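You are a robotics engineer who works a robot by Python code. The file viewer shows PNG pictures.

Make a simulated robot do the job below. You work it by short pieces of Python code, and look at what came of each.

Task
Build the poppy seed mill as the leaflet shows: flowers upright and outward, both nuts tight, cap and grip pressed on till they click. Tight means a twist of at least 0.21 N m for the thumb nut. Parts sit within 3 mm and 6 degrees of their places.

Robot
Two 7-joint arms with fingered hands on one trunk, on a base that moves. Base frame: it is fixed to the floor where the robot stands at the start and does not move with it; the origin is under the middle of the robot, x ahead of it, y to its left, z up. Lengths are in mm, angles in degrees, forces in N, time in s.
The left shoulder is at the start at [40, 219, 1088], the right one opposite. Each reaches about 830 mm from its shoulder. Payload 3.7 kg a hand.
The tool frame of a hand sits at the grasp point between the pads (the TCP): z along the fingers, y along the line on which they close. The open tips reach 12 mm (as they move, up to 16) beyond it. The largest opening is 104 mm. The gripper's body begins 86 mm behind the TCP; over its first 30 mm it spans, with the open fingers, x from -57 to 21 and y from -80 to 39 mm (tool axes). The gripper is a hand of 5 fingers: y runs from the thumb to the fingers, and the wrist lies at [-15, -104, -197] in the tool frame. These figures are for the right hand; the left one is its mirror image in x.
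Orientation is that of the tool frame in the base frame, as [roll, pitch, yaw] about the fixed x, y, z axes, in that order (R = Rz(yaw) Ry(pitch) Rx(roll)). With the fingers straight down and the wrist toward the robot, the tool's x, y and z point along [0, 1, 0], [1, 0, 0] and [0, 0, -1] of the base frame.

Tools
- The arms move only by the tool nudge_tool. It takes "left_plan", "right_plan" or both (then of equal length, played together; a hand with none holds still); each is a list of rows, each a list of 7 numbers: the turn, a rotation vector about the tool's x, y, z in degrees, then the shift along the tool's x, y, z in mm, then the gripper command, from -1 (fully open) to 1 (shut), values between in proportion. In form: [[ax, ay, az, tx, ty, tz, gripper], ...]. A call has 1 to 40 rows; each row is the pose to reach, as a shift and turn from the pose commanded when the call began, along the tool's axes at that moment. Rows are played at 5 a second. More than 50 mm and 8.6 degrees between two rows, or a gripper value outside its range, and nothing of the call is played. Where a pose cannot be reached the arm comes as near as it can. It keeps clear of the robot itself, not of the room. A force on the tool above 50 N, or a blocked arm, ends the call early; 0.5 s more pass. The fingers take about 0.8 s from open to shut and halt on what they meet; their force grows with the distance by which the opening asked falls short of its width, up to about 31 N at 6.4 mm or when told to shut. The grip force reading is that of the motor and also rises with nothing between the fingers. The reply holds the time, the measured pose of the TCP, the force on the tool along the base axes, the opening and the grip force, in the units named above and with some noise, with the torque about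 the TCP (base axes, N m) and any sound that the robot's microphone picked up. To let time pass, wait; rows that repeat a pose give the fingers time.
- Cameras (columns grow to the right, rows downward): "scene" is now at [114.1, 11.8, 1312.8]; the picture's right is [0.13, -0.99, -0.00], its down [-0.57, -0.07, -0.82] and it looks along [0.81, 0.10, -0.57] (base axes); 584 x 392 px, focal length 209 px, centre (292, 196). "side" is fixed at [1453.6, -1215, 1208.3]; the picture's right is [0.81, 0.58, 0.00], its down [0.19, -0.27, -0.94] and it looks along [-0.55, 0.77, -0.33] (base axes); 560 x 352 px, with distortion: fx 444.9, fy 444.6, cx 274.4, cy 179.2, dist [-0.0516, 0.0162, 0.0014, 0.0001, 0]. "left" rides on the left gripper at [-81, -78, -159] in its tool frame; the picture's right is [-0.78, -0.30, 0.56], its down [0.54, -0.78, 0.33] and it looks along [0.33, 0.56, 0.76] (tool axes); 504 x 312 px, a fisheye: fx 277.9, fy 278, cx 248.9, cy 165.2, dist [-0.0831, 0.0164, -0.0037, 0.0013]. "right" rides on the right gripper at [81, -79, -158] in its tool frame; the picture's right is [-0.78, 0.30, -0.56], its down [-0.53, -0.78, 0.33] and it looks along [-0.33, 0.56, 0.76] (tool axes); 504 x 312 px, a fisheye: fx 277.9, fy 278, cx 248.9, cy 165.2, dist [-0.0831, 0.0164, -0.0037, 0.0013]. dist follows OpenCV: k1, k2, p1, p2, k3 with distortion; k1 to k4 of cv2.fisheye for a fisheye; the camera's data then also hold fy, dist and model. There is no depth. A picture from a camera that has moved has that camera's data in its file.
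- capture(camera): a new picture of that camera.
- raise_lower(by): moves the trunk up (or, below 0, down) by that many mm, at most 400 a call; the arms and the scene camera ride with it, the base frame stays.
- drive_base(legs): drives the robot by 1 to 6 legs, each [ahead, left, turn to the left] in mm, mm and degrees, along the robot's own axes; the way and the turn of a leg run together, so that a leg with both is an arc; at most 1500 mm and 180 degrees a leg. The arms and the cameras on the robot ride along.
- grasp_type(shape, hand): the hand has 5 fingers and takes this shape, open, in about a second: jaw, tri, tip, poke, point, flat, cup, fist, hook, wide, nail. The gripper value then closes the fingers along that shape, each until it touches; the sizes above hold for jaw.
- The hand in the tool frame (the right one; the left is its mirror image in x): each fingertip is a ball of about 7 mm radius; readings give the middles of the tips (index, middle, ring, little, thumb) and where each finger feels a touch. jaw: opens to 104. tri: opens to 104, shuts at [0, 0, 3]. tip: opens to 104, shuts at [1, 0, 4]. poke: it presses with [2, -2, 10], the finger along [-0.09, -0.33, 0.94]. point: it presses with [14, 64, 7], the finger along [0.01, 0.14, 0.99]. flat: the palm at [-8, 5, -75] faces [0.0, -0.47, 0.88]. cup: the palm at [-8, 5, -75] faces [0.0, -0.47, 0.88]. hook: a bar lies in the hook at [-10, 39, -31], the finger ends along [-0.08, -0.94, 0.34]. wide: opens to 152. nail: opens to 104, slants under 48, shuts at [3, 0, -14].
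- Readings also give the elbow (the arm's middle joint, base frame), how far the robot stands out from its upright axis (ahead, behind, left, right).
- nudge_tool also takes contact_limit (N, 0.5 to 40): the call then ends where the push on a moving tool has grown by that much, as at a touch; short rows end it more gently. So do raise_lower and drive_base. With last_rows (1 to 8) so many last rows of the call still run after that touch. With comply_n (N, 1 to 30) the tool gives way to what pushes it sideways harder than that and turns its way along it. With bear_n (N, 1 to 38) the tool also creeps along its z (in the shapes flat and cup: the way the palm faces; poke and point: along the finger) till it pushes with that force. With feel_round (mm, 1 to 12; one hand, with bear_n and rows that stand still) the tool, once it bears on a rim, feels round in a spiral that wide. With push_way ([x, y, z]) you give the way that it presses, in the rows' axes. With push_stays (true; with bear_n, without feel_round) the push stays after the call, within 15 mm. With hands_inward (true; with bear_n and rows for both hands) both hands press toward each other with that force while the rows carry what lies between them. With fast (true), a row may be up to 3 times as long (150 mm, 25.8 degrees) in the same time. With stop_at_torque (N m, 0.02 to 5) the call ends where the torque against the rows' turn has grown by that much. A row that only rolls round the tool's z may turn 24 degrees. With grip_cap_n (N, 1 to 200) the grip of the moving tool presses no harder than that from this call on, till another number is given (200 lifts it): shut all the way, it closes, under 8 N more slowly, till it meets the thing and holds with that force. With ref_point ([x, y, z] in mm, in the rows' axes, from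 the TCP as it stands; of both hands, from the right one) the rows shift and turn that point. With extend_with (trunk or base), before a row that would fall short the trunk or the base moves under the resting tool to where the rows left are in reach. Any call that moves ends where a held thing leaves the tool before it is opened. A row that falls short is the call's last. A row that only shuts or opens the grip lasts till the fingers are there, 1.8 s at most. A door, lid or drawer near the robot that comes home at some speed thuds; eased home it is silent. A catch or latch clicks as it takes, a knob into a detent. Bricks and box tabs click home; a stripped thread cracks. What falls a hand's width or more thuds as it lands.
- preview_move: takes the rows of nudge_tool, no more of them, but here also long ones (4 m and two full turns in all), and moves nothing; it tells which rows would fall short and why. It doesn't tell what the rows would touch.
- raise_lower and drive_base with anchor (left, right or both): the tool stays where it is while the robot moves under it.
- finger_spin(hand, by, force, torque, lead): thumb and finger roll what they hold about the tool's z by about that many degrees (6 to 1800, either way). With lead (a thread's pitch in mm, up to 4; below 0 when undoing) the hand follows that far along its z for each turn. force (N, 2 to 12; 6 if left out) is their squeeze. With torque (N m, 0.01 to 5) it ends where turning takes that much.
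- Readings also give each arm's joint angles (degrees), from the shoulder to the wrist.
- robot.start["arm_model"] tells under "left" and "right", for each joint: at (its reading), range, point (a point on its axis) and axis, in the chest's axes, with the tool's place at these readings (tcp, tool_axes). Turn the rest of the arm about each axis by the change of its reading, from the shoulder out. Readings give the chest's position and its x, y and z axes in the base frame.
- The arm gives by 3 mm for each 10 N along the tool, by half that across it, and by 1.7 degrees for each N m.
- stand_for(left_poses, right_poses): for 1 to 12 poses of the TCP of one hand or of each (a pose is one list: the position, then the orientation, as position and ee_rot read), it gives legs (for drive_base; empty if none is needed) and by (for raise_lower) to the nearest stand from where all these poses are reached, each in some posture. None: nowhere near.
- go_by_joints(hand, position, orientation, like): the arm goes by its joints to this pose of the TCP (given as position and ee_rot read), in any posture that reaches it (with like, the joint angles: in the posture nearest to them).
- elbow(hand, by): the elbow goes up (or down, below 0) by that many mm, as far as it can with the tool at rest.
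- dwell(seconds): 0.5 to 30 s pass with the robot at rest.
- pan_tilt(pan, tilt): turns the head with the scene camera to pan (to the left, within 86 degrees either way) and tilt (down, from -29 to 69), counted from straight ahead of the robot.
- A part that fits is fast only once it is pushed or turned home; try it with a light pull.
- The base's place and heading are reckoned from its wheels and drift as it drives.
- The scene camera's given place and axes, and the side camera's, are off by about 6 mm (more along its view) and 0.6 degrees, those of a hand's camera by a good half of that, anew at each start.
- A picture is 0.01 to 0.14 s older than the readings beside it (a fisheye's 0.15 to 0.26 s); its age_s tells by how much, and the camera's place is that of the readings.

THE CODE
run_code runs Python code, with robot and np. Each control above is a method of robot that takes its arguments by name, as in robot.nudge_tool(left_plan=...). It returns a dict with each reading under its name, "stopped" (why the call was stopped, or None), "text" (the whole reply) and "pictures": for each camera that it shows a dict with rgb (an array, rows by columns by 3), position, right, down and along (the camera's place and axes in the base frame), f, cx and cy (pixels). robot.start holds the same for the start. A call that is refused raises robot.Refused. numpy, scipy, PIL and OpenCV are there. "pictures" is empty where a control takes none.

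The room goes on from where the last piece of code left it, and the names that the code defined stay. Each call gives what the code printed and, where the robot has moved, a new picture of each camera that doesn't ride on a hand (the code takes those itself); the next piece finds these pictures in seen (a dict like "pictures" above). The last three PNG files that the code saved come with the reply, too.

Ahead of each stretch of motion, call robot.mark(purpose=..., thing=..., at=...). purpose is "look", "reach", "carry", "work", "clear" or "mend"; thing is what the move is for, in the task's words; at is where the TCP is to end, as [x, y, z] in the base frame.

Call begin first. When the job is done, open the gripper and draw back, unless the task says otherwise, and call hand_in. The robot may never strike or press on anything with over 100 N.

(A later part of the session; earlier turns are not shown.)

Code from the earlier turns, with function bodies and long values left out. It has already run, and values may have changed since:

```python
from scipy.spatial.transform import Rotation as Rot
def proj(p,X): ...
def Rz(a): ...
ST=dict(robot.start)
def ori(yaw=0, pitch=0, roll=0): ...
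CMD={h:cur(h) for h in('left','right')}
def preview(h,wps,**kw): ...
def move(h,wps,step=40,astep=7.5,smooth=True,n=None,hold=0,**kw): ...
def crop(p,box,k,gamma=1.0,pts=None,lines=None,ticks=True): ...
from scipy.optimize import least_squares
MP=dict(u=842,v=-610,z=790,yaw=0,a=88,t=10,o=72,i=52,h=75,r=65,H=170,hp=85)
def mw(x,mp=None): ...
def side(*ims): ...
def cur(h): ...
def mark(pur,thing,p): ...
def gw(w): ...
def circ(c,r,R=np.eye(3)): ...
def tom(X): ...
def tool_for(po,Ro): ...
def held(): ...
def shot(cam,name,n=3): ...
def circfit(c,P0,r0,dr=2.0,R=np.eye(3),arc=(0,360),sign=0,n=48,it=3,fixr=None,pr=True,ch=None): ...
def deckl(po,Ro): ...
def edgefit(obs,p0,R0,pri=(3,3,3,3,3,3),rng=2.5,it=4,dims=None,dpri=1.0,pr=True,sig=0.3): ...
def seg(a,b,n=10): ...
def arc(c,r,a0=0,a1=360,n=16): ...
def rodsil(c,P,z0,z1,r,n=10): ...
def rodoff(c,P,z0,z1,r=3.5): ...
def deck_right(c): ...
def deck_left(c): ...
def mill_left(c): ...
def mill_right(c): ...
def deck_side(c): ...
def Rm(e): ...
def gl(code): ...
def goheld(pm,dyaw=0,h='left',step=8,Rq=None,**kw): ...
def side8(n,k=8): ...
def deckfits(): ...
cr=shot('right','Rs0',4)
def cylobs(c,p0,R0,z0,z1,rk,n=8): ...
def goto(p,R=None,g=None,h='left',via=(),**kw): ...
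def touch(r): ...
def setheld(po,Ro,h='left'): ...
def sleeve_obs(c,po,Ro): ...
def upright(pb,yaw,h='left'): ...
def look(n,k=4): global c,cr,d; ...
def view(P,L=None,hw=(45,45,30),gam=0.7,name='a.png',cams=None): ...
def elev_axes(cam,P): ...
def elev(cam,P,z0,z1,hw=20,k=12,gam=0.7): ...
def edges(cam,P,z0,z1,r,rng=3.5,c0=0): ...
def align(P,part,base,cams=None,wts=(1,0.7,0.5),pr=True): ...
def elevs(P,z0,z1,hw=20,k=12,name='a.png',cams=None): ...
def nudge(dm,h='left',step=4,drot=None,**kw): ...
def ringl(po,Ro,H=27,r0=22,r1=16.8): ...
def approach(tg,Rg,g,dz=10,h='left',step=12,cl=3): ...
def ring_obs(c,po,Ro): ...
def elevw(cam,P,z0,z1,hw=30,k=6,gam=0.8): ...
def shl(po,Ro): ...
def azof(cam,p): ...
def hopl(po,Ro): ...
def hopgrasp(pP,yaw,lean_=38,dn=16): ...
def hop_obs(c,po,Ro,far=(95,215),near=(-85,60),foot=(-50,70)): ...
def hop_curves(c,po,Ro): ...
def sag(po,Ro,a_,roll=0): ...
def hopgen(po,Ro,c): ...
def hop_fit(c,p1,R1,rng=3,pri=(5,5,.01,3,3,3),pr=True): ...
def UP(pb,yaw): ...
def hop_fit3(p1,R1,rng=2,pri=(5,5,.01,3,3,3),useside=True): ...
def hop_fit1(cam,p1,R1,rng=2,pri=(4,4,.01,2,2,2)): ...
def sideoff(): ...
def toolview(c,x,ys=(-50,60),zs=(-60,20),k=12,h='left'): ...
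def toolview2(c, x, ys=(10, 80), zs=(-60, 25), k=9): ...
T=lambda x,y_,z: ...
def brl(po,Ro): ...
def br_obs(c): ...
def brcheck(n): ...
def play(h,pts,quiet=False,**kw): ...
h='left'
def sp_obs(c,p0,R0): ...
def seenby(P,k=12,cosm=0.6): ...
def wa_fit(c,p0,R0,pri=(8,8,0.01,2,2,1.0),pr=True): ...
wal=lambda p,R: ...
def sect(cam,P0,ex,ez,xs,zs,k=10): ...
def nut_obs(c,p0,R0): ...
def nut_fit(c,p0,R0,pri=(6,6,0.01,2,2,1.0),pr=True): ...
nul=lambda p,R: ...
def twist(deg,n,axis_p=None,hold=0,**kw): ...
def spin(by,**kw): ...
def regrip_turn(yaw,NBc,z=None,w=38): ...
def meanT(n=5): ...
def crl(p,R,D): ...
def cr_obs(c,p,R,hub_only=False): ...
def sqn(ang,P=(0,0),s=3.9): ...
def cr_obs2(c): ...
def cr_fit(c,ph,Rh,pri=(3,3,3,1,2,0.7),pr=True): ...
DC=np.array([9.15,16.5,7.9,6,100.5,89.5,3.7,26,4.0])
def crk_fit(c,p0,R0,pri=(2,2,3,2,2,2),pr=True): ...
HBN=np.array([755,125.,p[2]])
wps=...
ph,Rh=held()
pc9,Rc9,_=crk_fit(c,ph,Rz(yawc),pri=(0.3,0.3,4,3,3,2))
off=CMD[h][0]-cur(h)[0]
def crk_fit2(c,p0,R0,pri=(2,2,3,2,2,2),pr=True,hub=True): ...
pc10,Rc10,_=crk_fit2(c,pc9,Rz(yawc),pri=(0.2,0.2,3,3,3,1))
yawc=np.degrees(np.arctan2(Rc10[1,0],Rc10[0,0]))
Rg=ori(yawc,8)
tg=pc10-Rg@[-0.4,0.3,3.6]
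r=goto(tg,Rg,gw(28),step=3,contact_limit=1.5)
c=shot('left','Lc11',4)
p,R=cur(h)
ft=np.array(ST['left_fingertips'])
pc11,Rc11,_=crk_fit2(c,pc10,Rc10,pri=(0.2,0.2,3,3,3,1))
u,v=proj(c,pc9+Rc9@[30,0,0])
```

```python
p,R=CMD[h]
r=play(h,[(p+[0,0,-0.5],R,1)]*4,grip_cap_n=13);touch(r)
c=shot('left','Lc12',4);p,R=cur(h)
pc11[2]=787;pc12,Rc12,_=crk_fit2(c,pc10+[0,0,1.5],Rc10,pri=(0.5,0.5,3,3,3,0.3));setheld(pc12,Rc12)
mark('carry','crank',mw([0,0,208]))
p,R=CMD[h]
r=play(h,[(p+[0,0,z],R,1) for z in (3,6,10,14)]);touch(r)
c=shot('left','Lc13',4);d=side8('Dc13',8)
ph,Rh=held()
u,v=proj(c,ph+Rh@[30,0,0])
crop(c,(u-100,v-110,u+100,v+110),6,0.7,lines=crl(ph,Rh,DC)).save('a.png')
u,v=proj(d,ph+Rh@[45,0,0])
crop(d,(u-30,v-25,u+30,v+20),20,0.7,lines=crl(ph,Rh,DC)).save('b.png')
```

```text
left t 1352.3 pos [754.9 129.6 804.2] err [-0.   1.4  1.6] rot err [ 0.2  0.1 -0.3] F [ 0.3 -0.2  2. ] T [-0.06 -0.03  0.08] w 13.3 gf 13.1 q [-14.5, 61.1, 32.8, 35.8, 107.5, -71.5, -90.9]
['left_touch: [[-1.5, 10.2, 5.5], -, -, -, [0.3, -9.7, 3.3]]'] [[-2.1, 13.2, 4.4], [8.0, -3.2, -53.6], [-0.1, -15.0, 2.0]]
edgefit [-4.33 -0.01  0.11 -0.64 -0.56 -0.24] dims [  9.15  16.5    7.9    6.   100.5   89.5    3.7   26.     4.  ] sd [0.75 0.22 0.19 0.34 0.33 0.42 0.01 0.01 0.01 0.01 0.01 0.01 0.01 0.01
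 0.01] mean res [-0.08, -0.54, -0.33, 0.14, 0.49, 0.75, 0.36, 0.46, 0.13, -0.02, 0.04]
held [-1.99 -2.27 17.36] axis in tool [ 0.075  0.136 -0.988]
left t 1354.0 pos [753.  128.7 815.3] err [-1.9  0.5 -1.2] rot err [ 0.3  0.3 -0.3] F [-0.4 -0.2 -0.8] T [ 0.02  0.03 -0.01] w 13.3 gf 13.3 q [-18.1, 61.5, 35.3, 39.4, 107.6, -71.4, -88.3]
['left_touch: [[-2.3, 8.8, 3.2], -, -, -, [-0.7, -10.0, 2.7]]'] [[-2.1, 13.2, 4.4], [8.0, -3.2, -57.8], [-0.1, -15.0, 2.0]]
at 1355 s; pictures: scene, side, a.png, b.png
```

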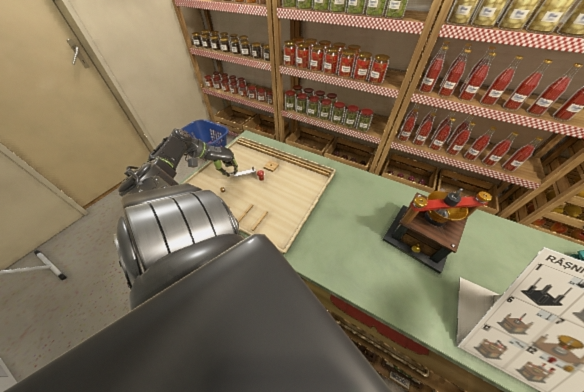

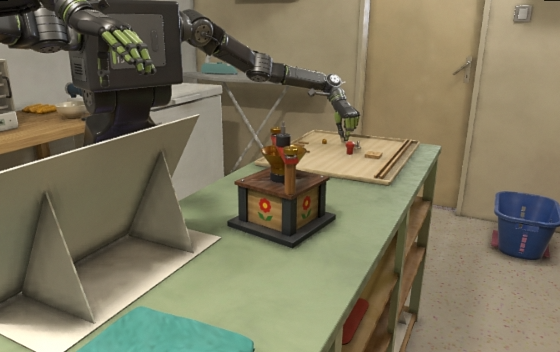

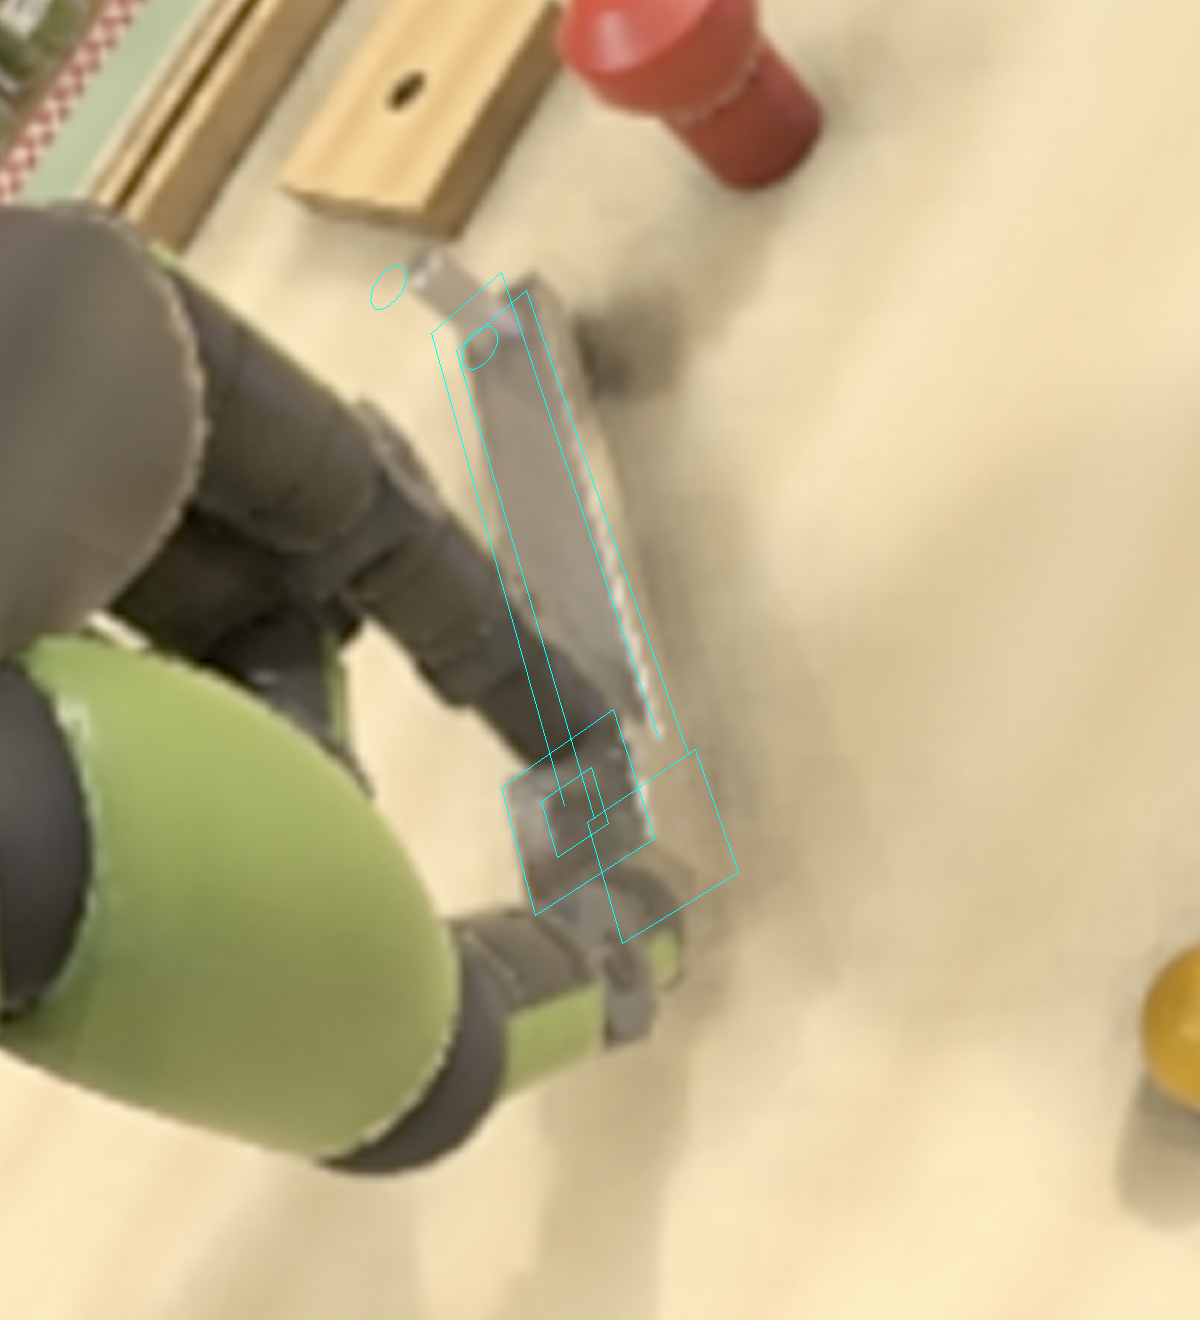

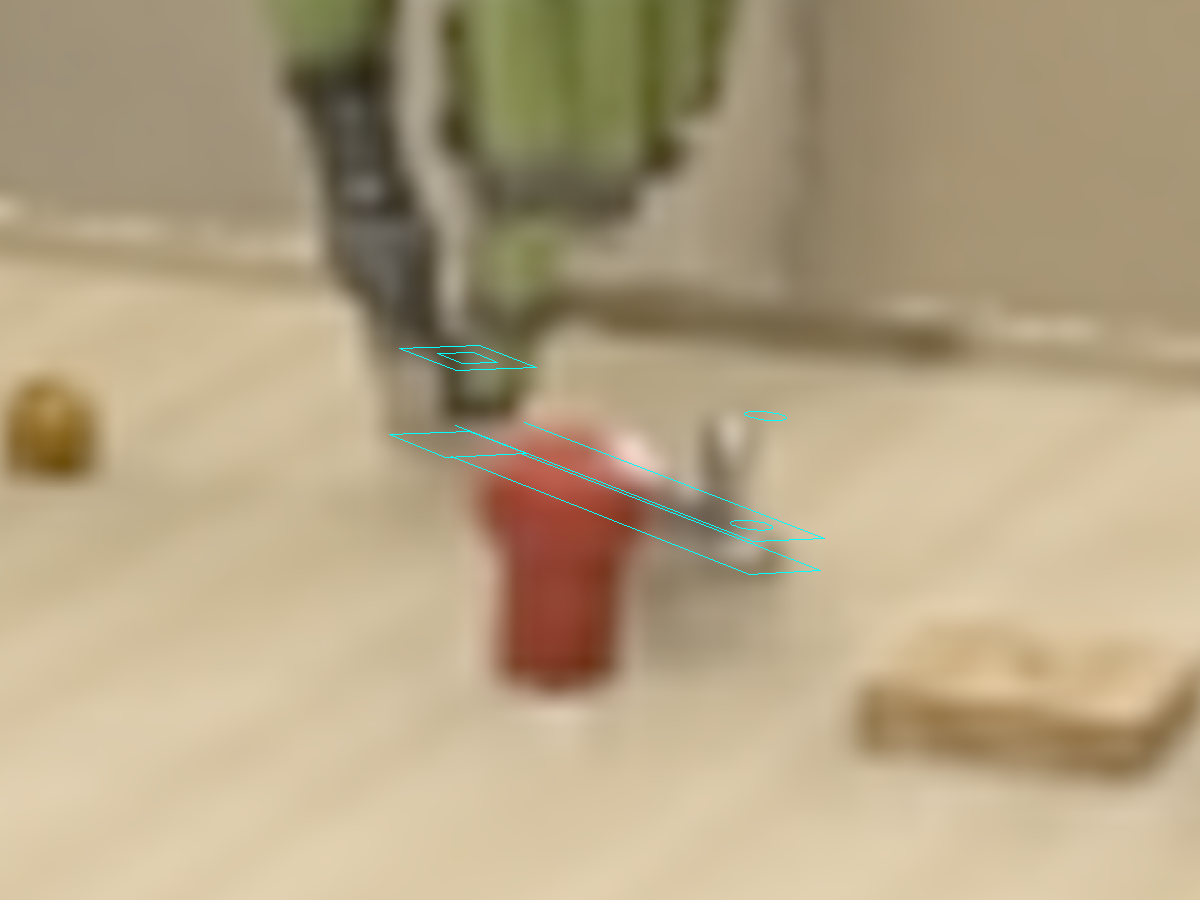

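```python
def ptfit(obs,p0,R0,pri=(5,5,5,3,3,2),sig=0.4):
    def un(x): return p0+R0@x[3:6],R0@Rot.from_rotvec(np.radians(x[:3])).as_matrix()
    def res(x):
        p,R=un(x);return np.r_[np.concatenate([(proj(cc,p+R@np.array(X,float))-np.array(uv))/sig for cc,X,uv in obs]),x/np.array(pri)]
    s=least_squares(res,np.zeros(6));p,R=un(s.x);print('ptfit',s.x.round(2),'res',(s.fun[:-6]*sig).round(1));return p,R
ph,Rh=held();Rh0=Rz(np.degrees(np.arctan2(Rh[1,0],Rh[0,0])))
u,v=proj(c,ph+Rh@[0,0,16]);print(u,v);im1=crop(c,(u-30,v-30,u+40,v+30),14,0.8);b1=(u-30,v-30)
u,v=proj(c,ph+Rh@[90,0,14]);print(u,v);im2=crop(c,(u-20,v-25,u+40,v+35),14,0.8);b2=(u-20,v-25)
side(im1,im2).save('a.png')
pt=mw([0,0,250])
wps=[(CMD[h][0]+[0,0,55],ori(-39,8),1),(np.array([800,0,930.]),ori(-50,8),1),(np.array([820,-250,1030.]),ori(-75,8),1),(np.array([835,-470,1062.]),ori(-93,8),1),(np.array([835,-580,1062.]),ori(-95.6,8),1),(pt,ori(-95.6,8),1),(mw([0,0,207]),ori(-100.6,8),1)]
preview(h,wps,step=30)
```

```text
256.06439940342506 215.2718789609236
233.74777059776915 133.39250190617503
30 rows: every row is in reach
left fingertips at the last pose, as now bent (base frame): [[919.0, -460.0, 996.0], [929.0, -436.0, 1055.0], [946.0, -434.0, 1063.0], [958.0, -433.0, 1068.0], [920.0, -432.0, 993.0]]
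at 1357 s; pictures: scene, side, a.png
```

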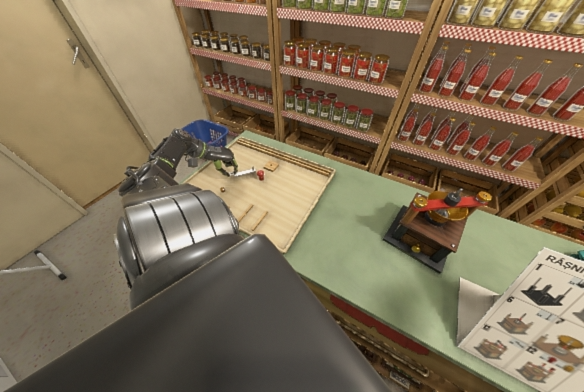

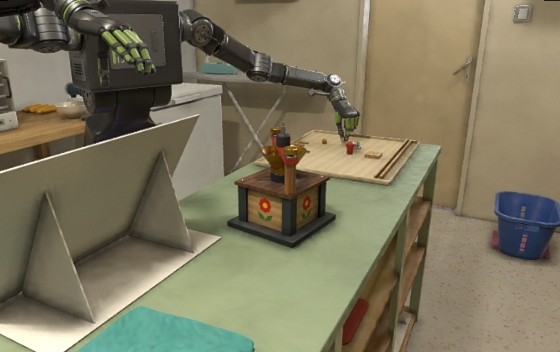

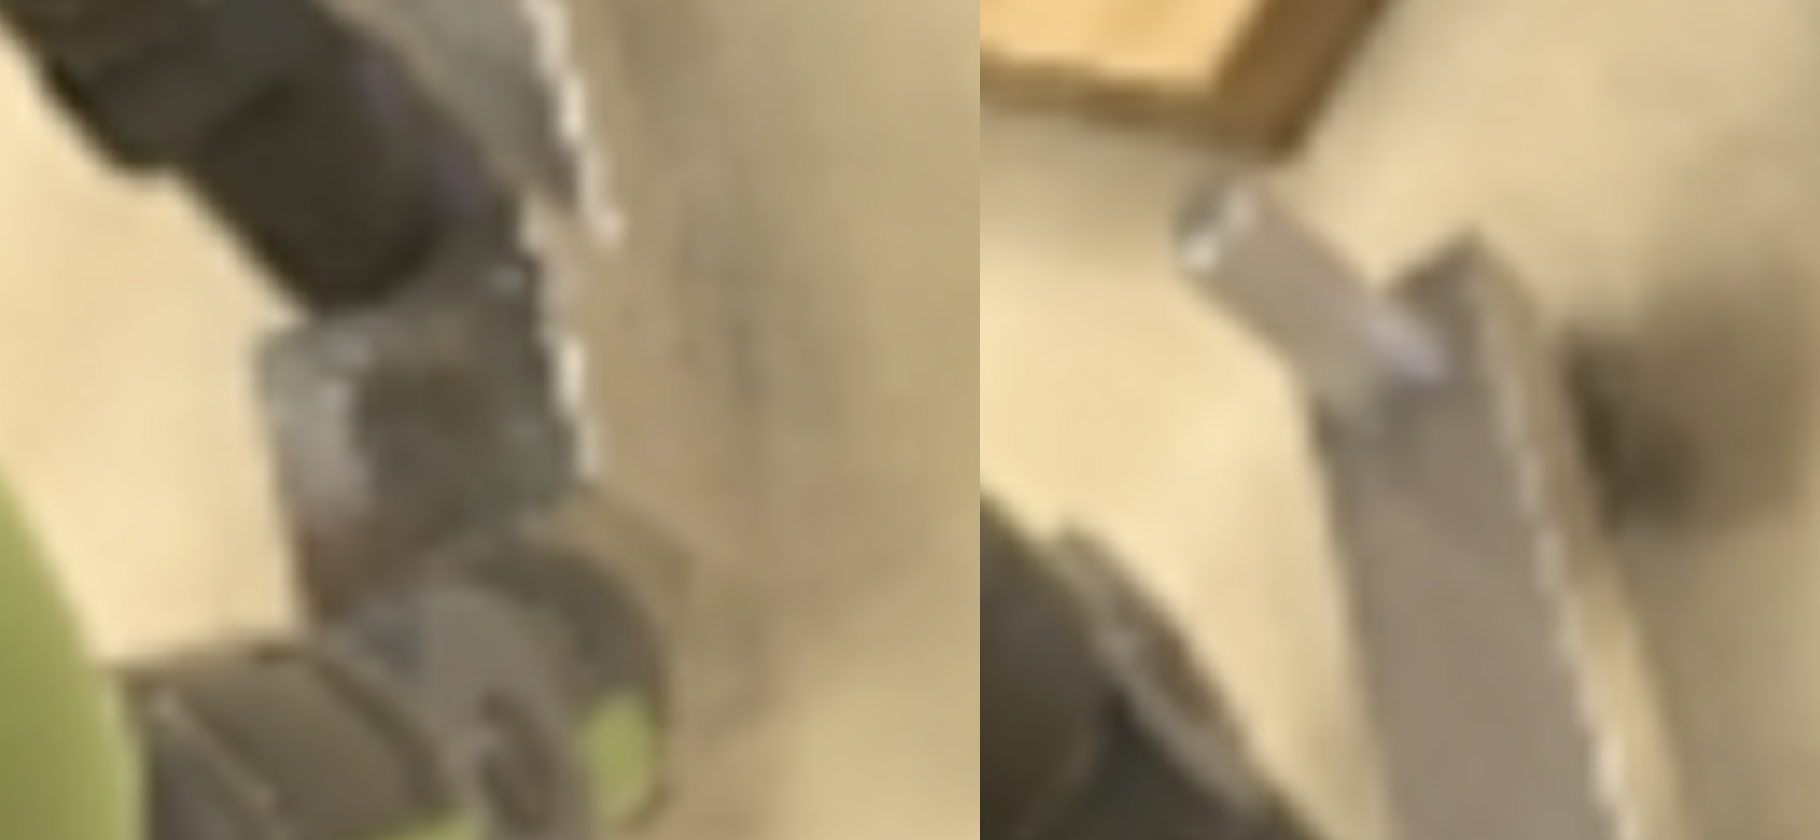

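```python
a_=9.15
obs=[(c,[a_,a_,16.5],np.array(b1)+np.array([250,340])/14),(c,[a_,-a_,16.5],np.array(b1)+np.array([530,195])/14),(c,[-a_,-a_,16.5],np.array(b1)+np.array([600,480])/14),
     (c,[100.5,-7.9,6],np.array(b2)+np.array([495,228])/14),(c,[89.5,0,26],np.array(b2)+np.array([227,218])/14)]
pk,Rk=ptfit(obs,ph,Rh0,pri=(3,3,3,2,2,0.7));setheld(pk,Rk);print(Rk[:,2],np.degrees(np.arctan2(Rk[1,0],Rk[0,0])))
YN=MP['yaw']-90+5
pt,Rt=tool_for(mw([0,0,233]),Rz(YN));print(pt,Rot.from_matrix(Rt@ori(-95.6,8).T).as_rotvec(degrees=True))
wps=[(CMD[h][0]+[0,0,55],ori(-39,8),1),(np.array([800,0,930.]),ori(-50,8),1),(np.array([820,-250,1030.]),ori(-75,8),1),(np.array([835,-470,1062.]),Rt,1),(np.array([pt[0],pt[1]+12,1060.]),Rt,1),(pt,Rt,1)]
r=move(h,wps,step=26,astep=5);touch(r)
look('c14');ph,Rh=held();print(tom(ph))
view(mw([0,-30,230]),crl(ph,Rh,DC),hw=(75,50,32))
elevs((0,0),185,260,hw=22,k=12,name='b.png')
```

```text
ptfit [ 0.51  1.26 -2.92 -0.18  1.16 -0.02] res [-0.4  0.1 -0.1 -1.   0.4  0.7 -0.3 -0.5  0.5  0.7]
held [-0.82 -2.46 17.35] axis in tool [-0.011  0.156 -0.988]
[ 0.01160225 -0.02068555  0.99971871] -40.16072724575062
[ 835.81372671 -594.82353404 1046.29086511] [-0.92054476  0.67943164  2.29804686]
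left t 1367.0 pos [ 831.3 -594.9 1041.6] err [-4.6 -0.1 -4.7] rot err [ 0.6 -0.2 -0.4] F [ 0.3  0.4 -0.9] T [ 0.05  0.   -0.01] w 12.2 gf 12.9 q [68.2, 17.9, -36.7, 62.8, 77.6, -82.4, -41.0]
['left_touch: [[-0.1, 9.6, 3.1], -, -, -, [-0.6, -8.9, 2.9]]'] [[0.0, 14.4, 4.6], [8.0, -3.2, -57.8], [-0.7, -12.5, 1.9]]
[ -4.34902813  -0.71339861 228.13778301]
at 1368 s; pictures: scene, side, a.png, b.png
```

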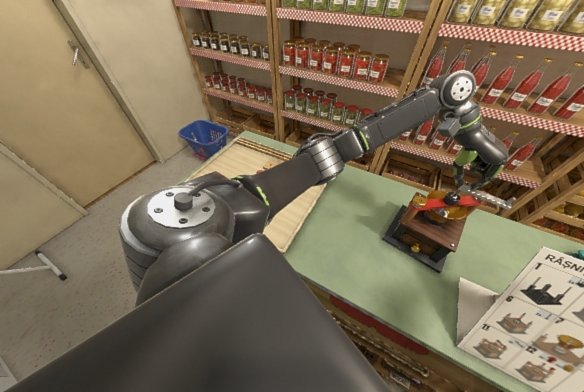

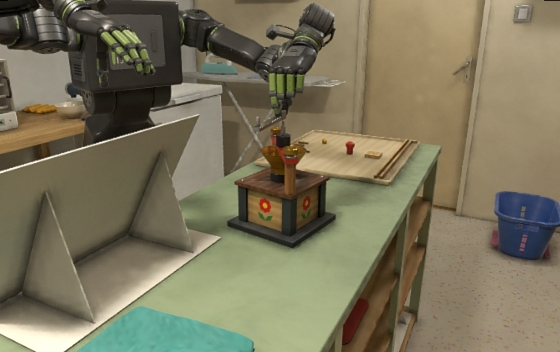

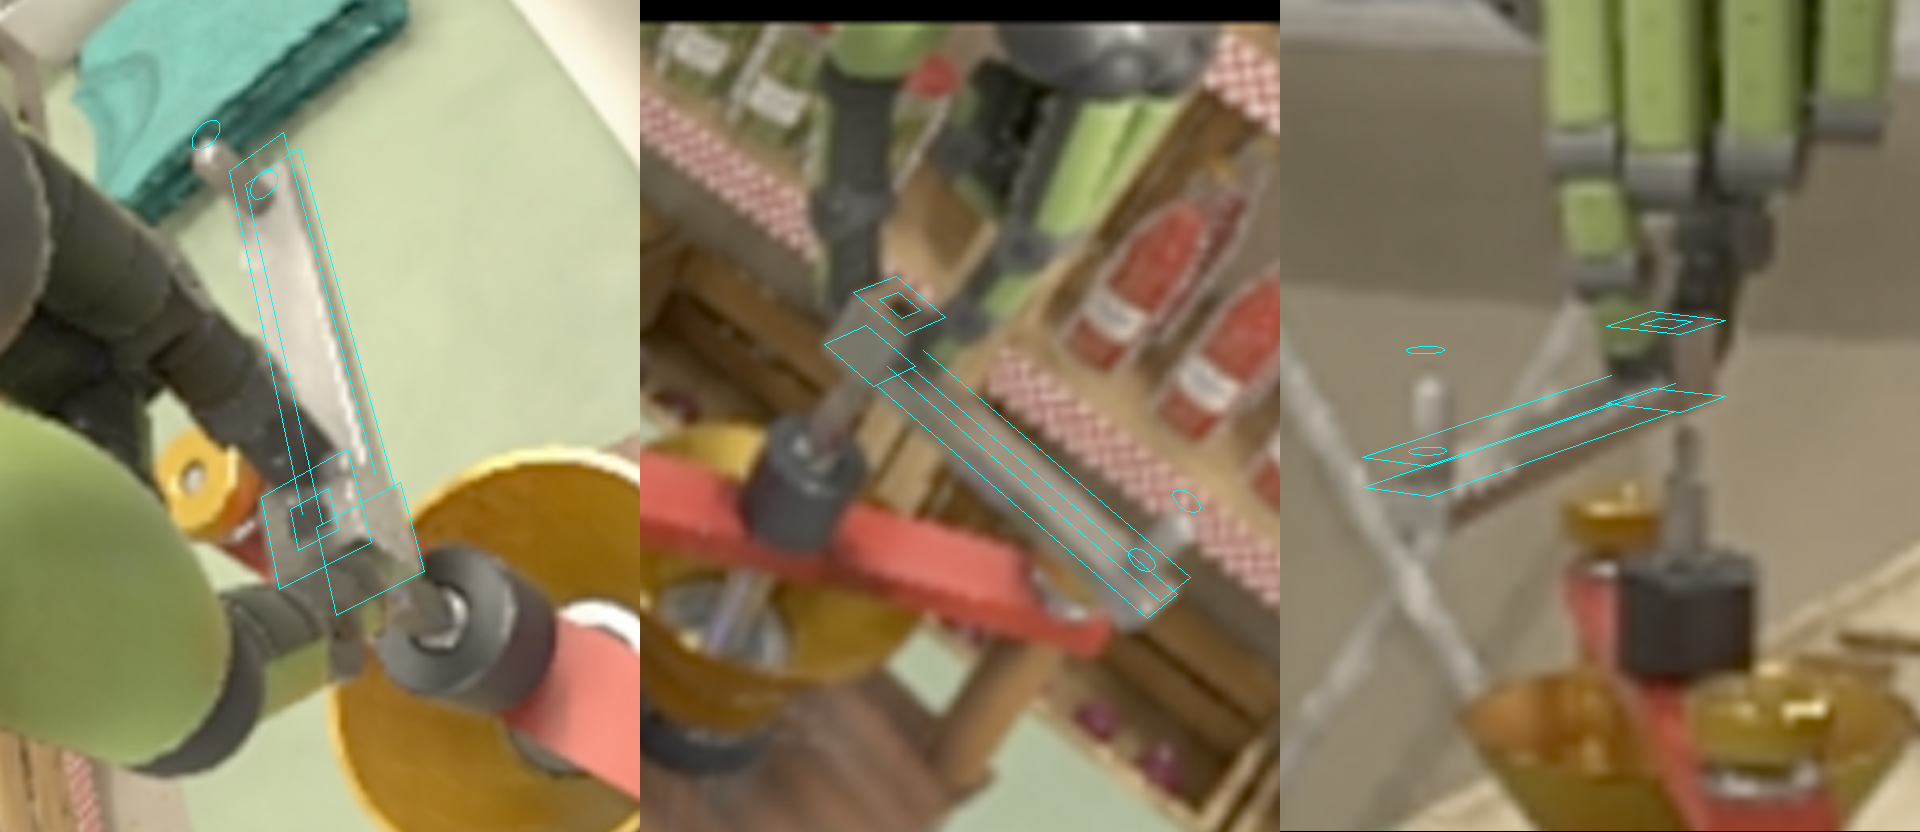

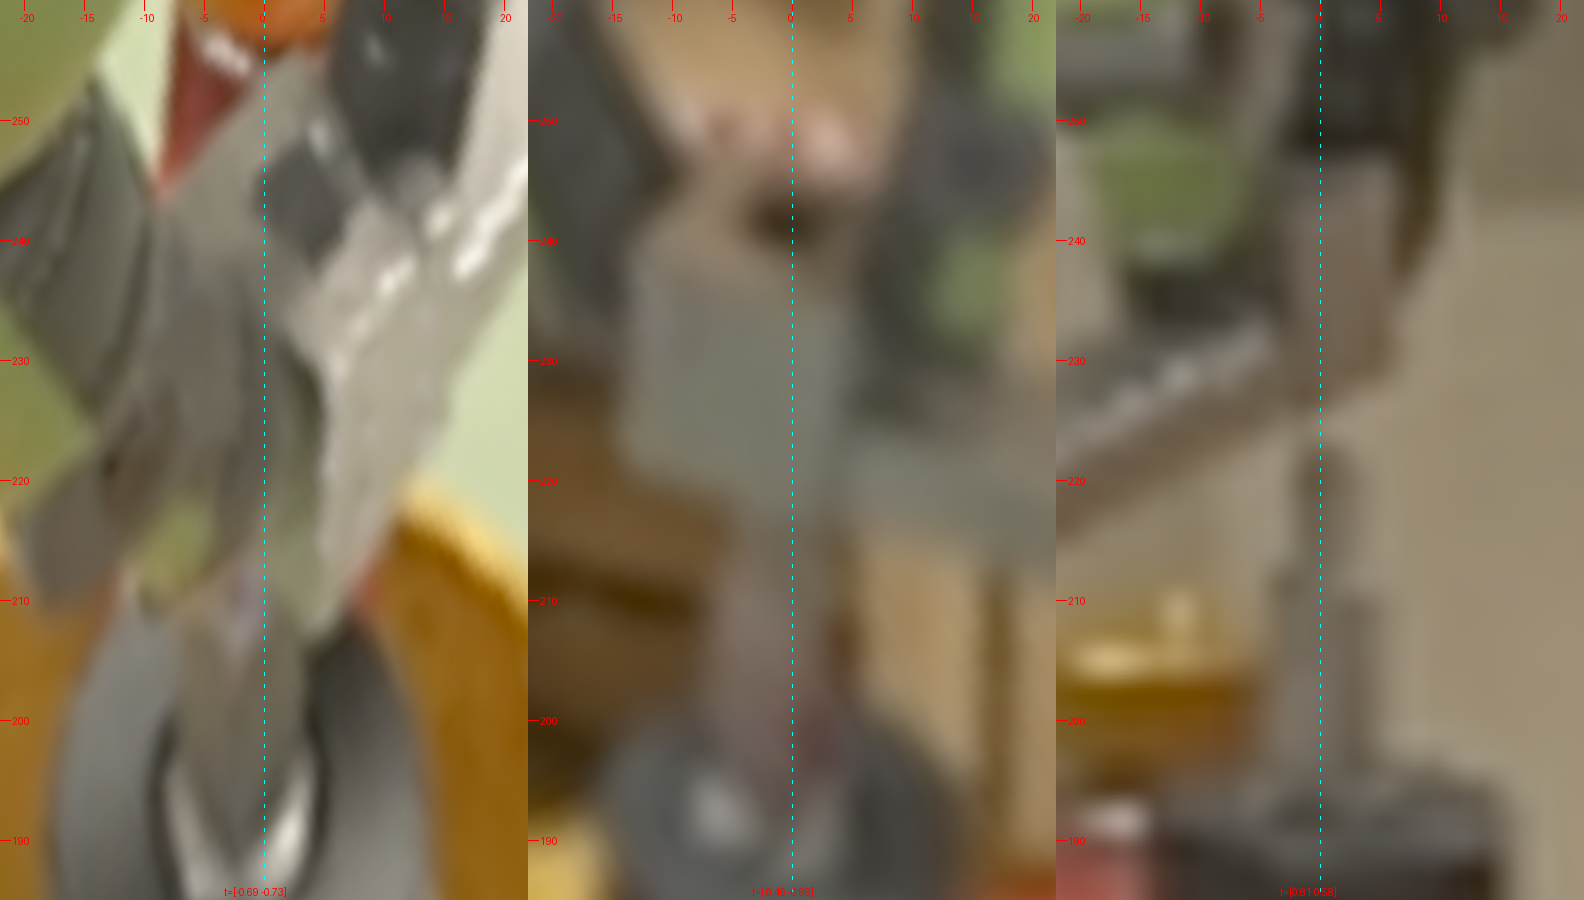

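```python
def cal(cam,ztop=191.3,r=15.3,pr=True):
    """shift a copy of the camera so that the spacer's top and wall sit at the mill's axis"""
    p0=mw([0,0,ztop]);v=cam['position']-p0;az=np.degrees(np.arctan2(v[1],v[0]))
    ob,_=cylobs(cam,p0,np.eye(3),-16,-4,0)
    ob+=[(cam,lambda d:arc([0,0,0],d[0],az-70,az+70,14)),(cam,lambda d:arc([0,0,0],d[0],az+95,az+135,5)),(cam,lambda d:arc([0,0,0],d[0],az-135,az-95,5))]
    p,R,dd=edgefit(ob,p0,np.eye(3),pri=(.01,.01,.01,2,2,2),dims=[r],dpri=0.5,rng=2.5,pr=pr)
    c2=dict(cam);c2['position']=np.array(cam['position'])-(p-p0);return c2
cL,cR,cS=cal(c),cal(cr),cal(d)
SPL=[circ(mw([0,0,191.3]),15.3),circ(mw([0,0,169.5]),15.3),circ(mw([0,0,222.5]),2.5)]+sqn(5,s=3.6)[:2]
ph,Rh=held()
def zoomset(cams,P,hws,L,name,gam=0.8,W=640):
    ims=[];bs=[]
    for cam,w in zip(cams,hws):
        u,v=proj(cam,np.array(P,float));k=W/(2*w);ims.append(crop(cam,(u-w,v-w*1.3,u+w,v+w*1.3),k,gam,lines=L));bs.append((np.array([u-w,v-w*1.3]),k))
    side(*ims).save(name);return bs
bA=zoomset((cL,cR,cS),mw([0,0,220]),(36,20,13),SPL,'a.png')
bB=zoomset((cL,cR,cS),ph+Rh@[90,0,5],(22,20,13),None,'b.png')
```

```text
edgefit [-0.    0.   -0.    1.76  0.87  0.59] dims [15.83] sd [0.01 0.01 0.01 0.73 0.96 1.83 0.16] mean res [0.2, 0.09, -0.04, -0.26, 0.07]
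edgefit [ 0.   -0.   -0.   -0.34  1.02  0.12] dims [15.54] sd [0.01 0.01 0.01 1.6  0.51 1.17 0.15] mean res [-0.12, 0.16, 0.29, -0.01, 0.39]
edgefit [ 0.    0.   -0.    0.44  0.35  0.65] dims [15.37] sd [0.01 0.01 0.01 0.86 1.81 0.55 0.16] mean res [-0.12, 0.03, 0.13, 0.32, -0.11]
at 1368 s; pictures: a.png, b.png
```

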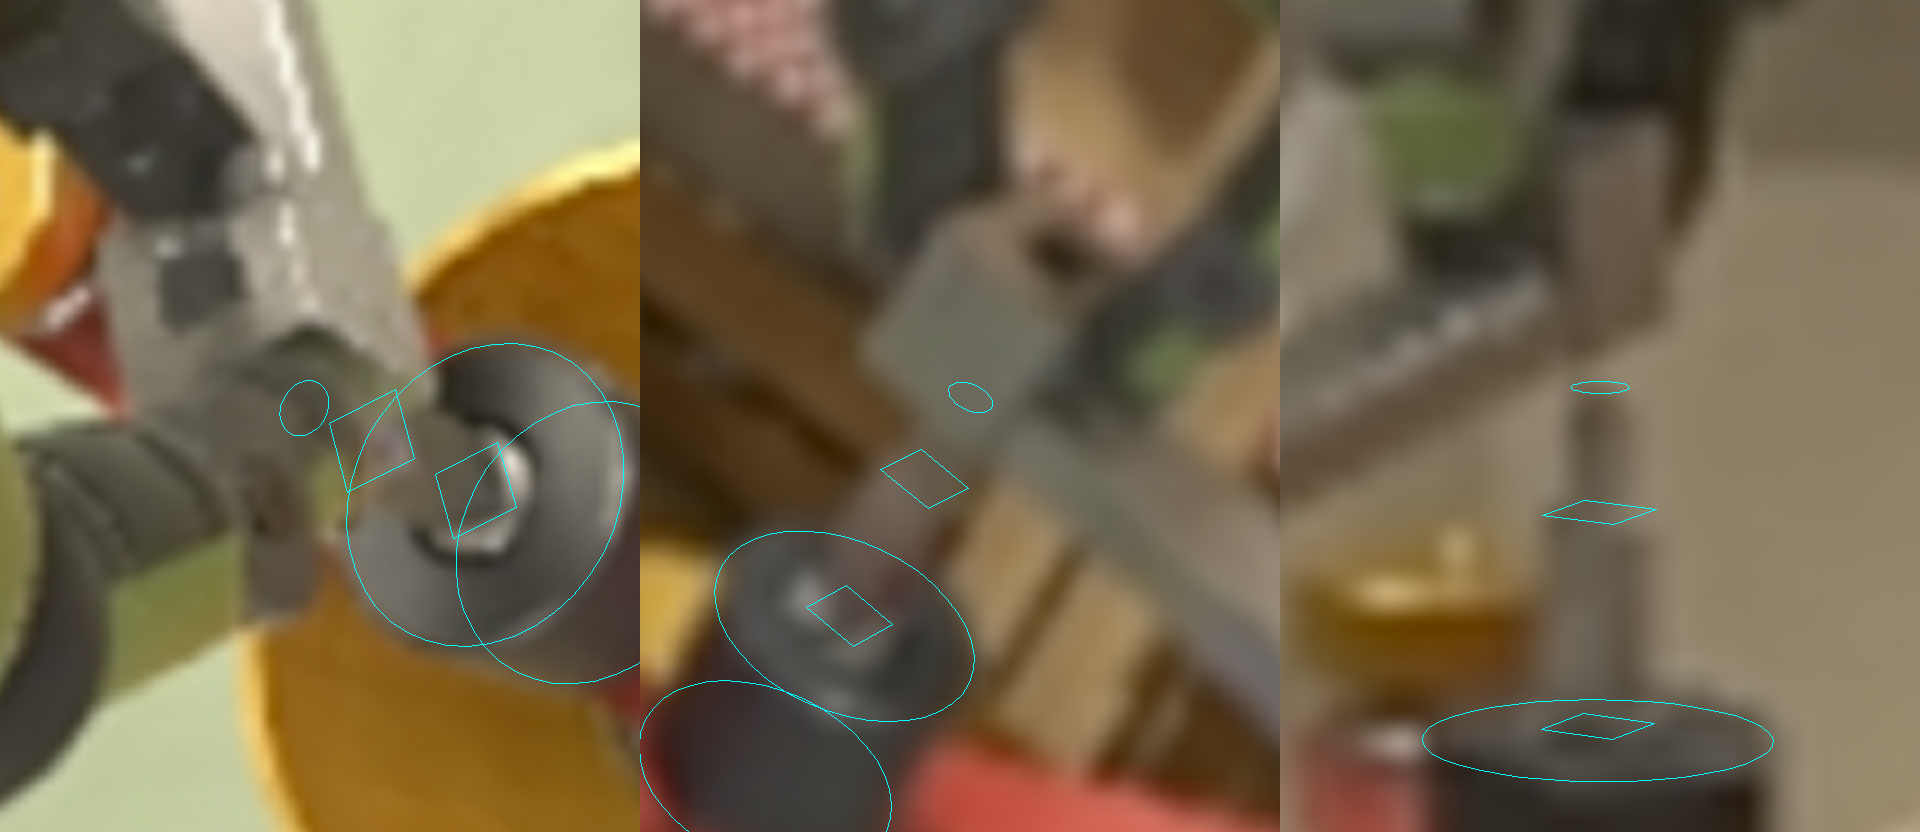

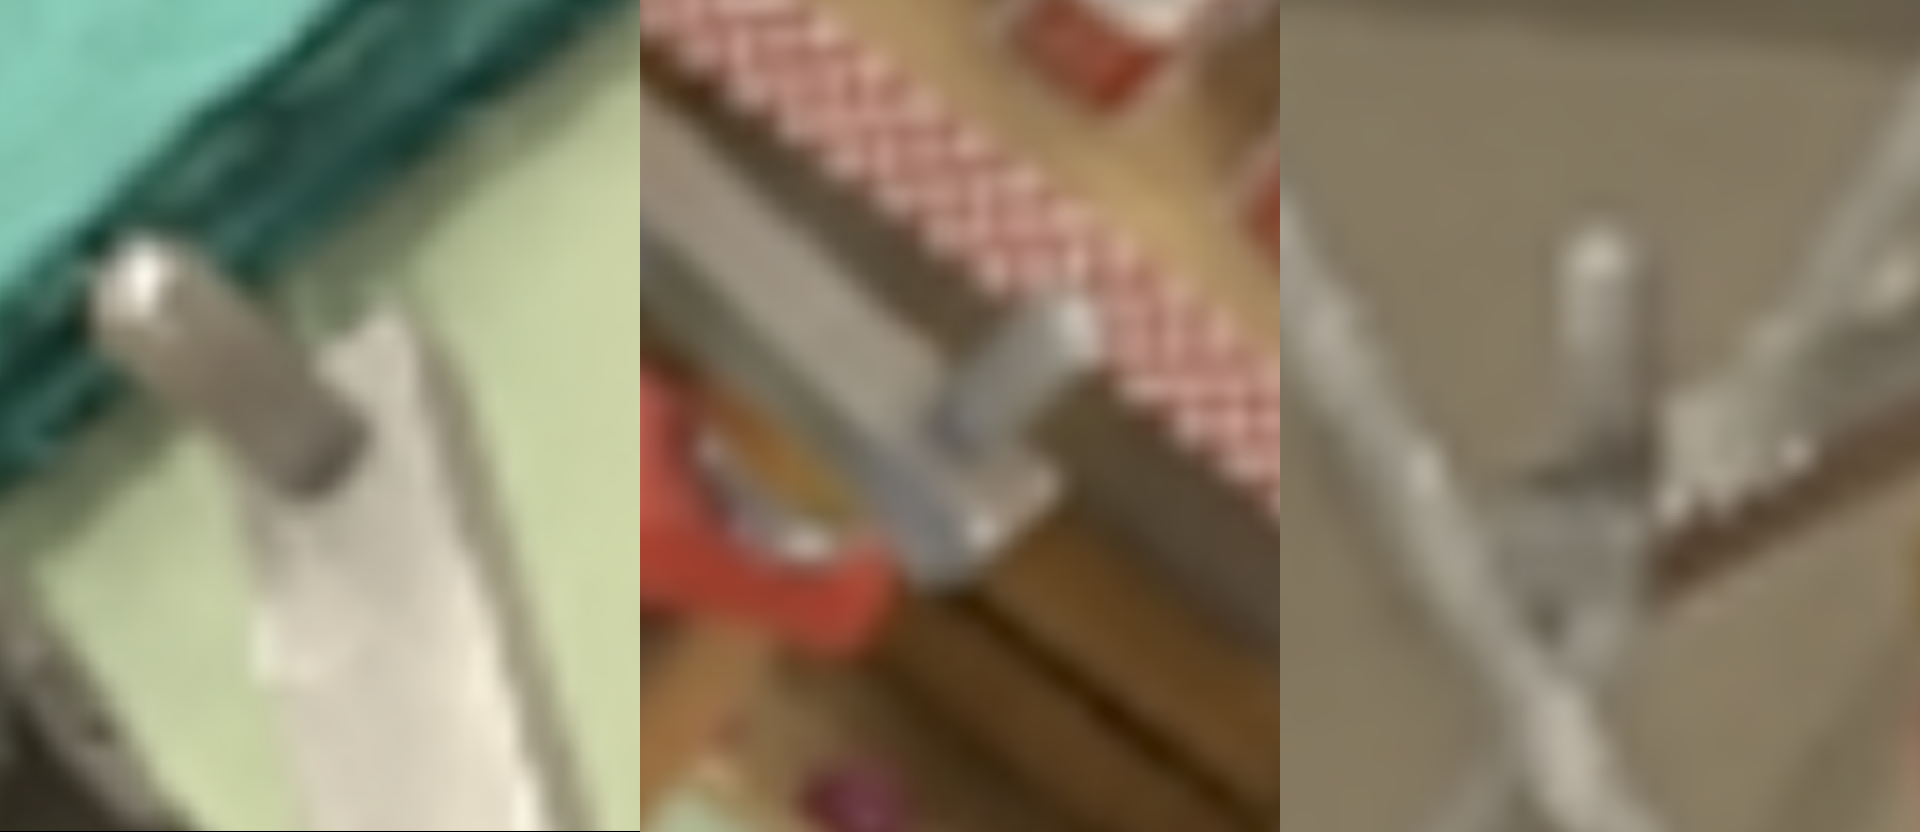

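```python
U=lambda b,x,y:b[0]+np.array([x,y])/b[1]
H_=16.5
obs=[(cL,[0,0,H_],U(bA[0],198,287)),(cL,[a_,a_,H_],U(bA[0],92,250)),(cL,[-a_,a_,H_],U(bA[0],128,418)),(cL,[a_,-a_,H_],U(bA[0],275,150)),(cL,[-a_,-a_,H_],U(bA[0],312,310)),(cL,[-a_,-a_,0],U(bA[0],445,375)),
 (cR,[0,0,H_],U(bA[1],420,257)),(cR,[-a_,-a_,H_],U(bA[1],300,225)),(cR,[-a_,-a_,0],U(bA[1],218,355)),
 (cS,[-a_,a_,0],U(bA[2],388,318)),(cS,[-a_,a_,H_],U(bA[2],388,115)),(cS,[a_,a_,H_],U(bA[2],280,125)),
 (cL,[89.5,0,26],U(bB[0],133,280)),(cL,[100.5,-7.9,6],U(bB[0],392,300)),(cL,[100.5,-7.9,0],U(bB[0],455,365)),
 (cR,[89.5,0,26],U(bB[1],435,318)),(cR,[100.5,7.9,6],U(bB[1],422,480)),(cR,[100.5,-7.9,6],U(bB[1],335,545)),(cR,[100.5,-7.9,0],U(bB[1],290,595)),
 (cS,[89.5,0,26],U(bB[2],320,228)),(cS,[100.5,7.9,6],U(bB[2],370,510))]
pk,Rk=ptfit(obs,ph,Rh,pri=(8,8,8,5,5,5))
def rep(pk,Rk):
    Rr=Rz(MP['yaw']-90).T@Rk;e=Rot.from_matrix(Rr).as_euler('xyz',degrees=True);print('hub bottom (mill)',tom(pk).round(2),'roll,droop,yaw',e.round(2))
rep(pk,Rk);print(tom(ph))
zoomset((cL,cR,cS),mw([0,0,220]),(36,20,13),crl(pk,Rk,DC),'a.png');
zoomset((cL,cR,cS),ph+Rh@[90,0,5],(22,20,13),crl(pk,Rk,DC),'b.png');
```

```text
ptfit [-0.61  3.87  2.45  0.45 -1.53  0.35] res [ 0.4 -1.   0.3 -0.9  0.3  0.8 -0.4 -2.   0.8  0.8 -1.   1.7 -0.5 -0.3
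 -0.1 -0.4 -0.1 -0.8  0.5 -0.8  0.3 -0.1  0.6  1.5  0.2  1.2  0.7  0.2
  0.1 -0.8 -0.4 -0.8 -0.   0.5  1.2  0.3  1.8 -0.3  0.5  0.2 -0.5  0.6]
hub bottom (mill) [ -5.83  -1.29 228.48] roll,droop,yaw [-0.37  4.5   7.03]
[ -4.34902813  -0.71339861 228.13778301]
at 1368 s; pictures: a.png, b.png
```

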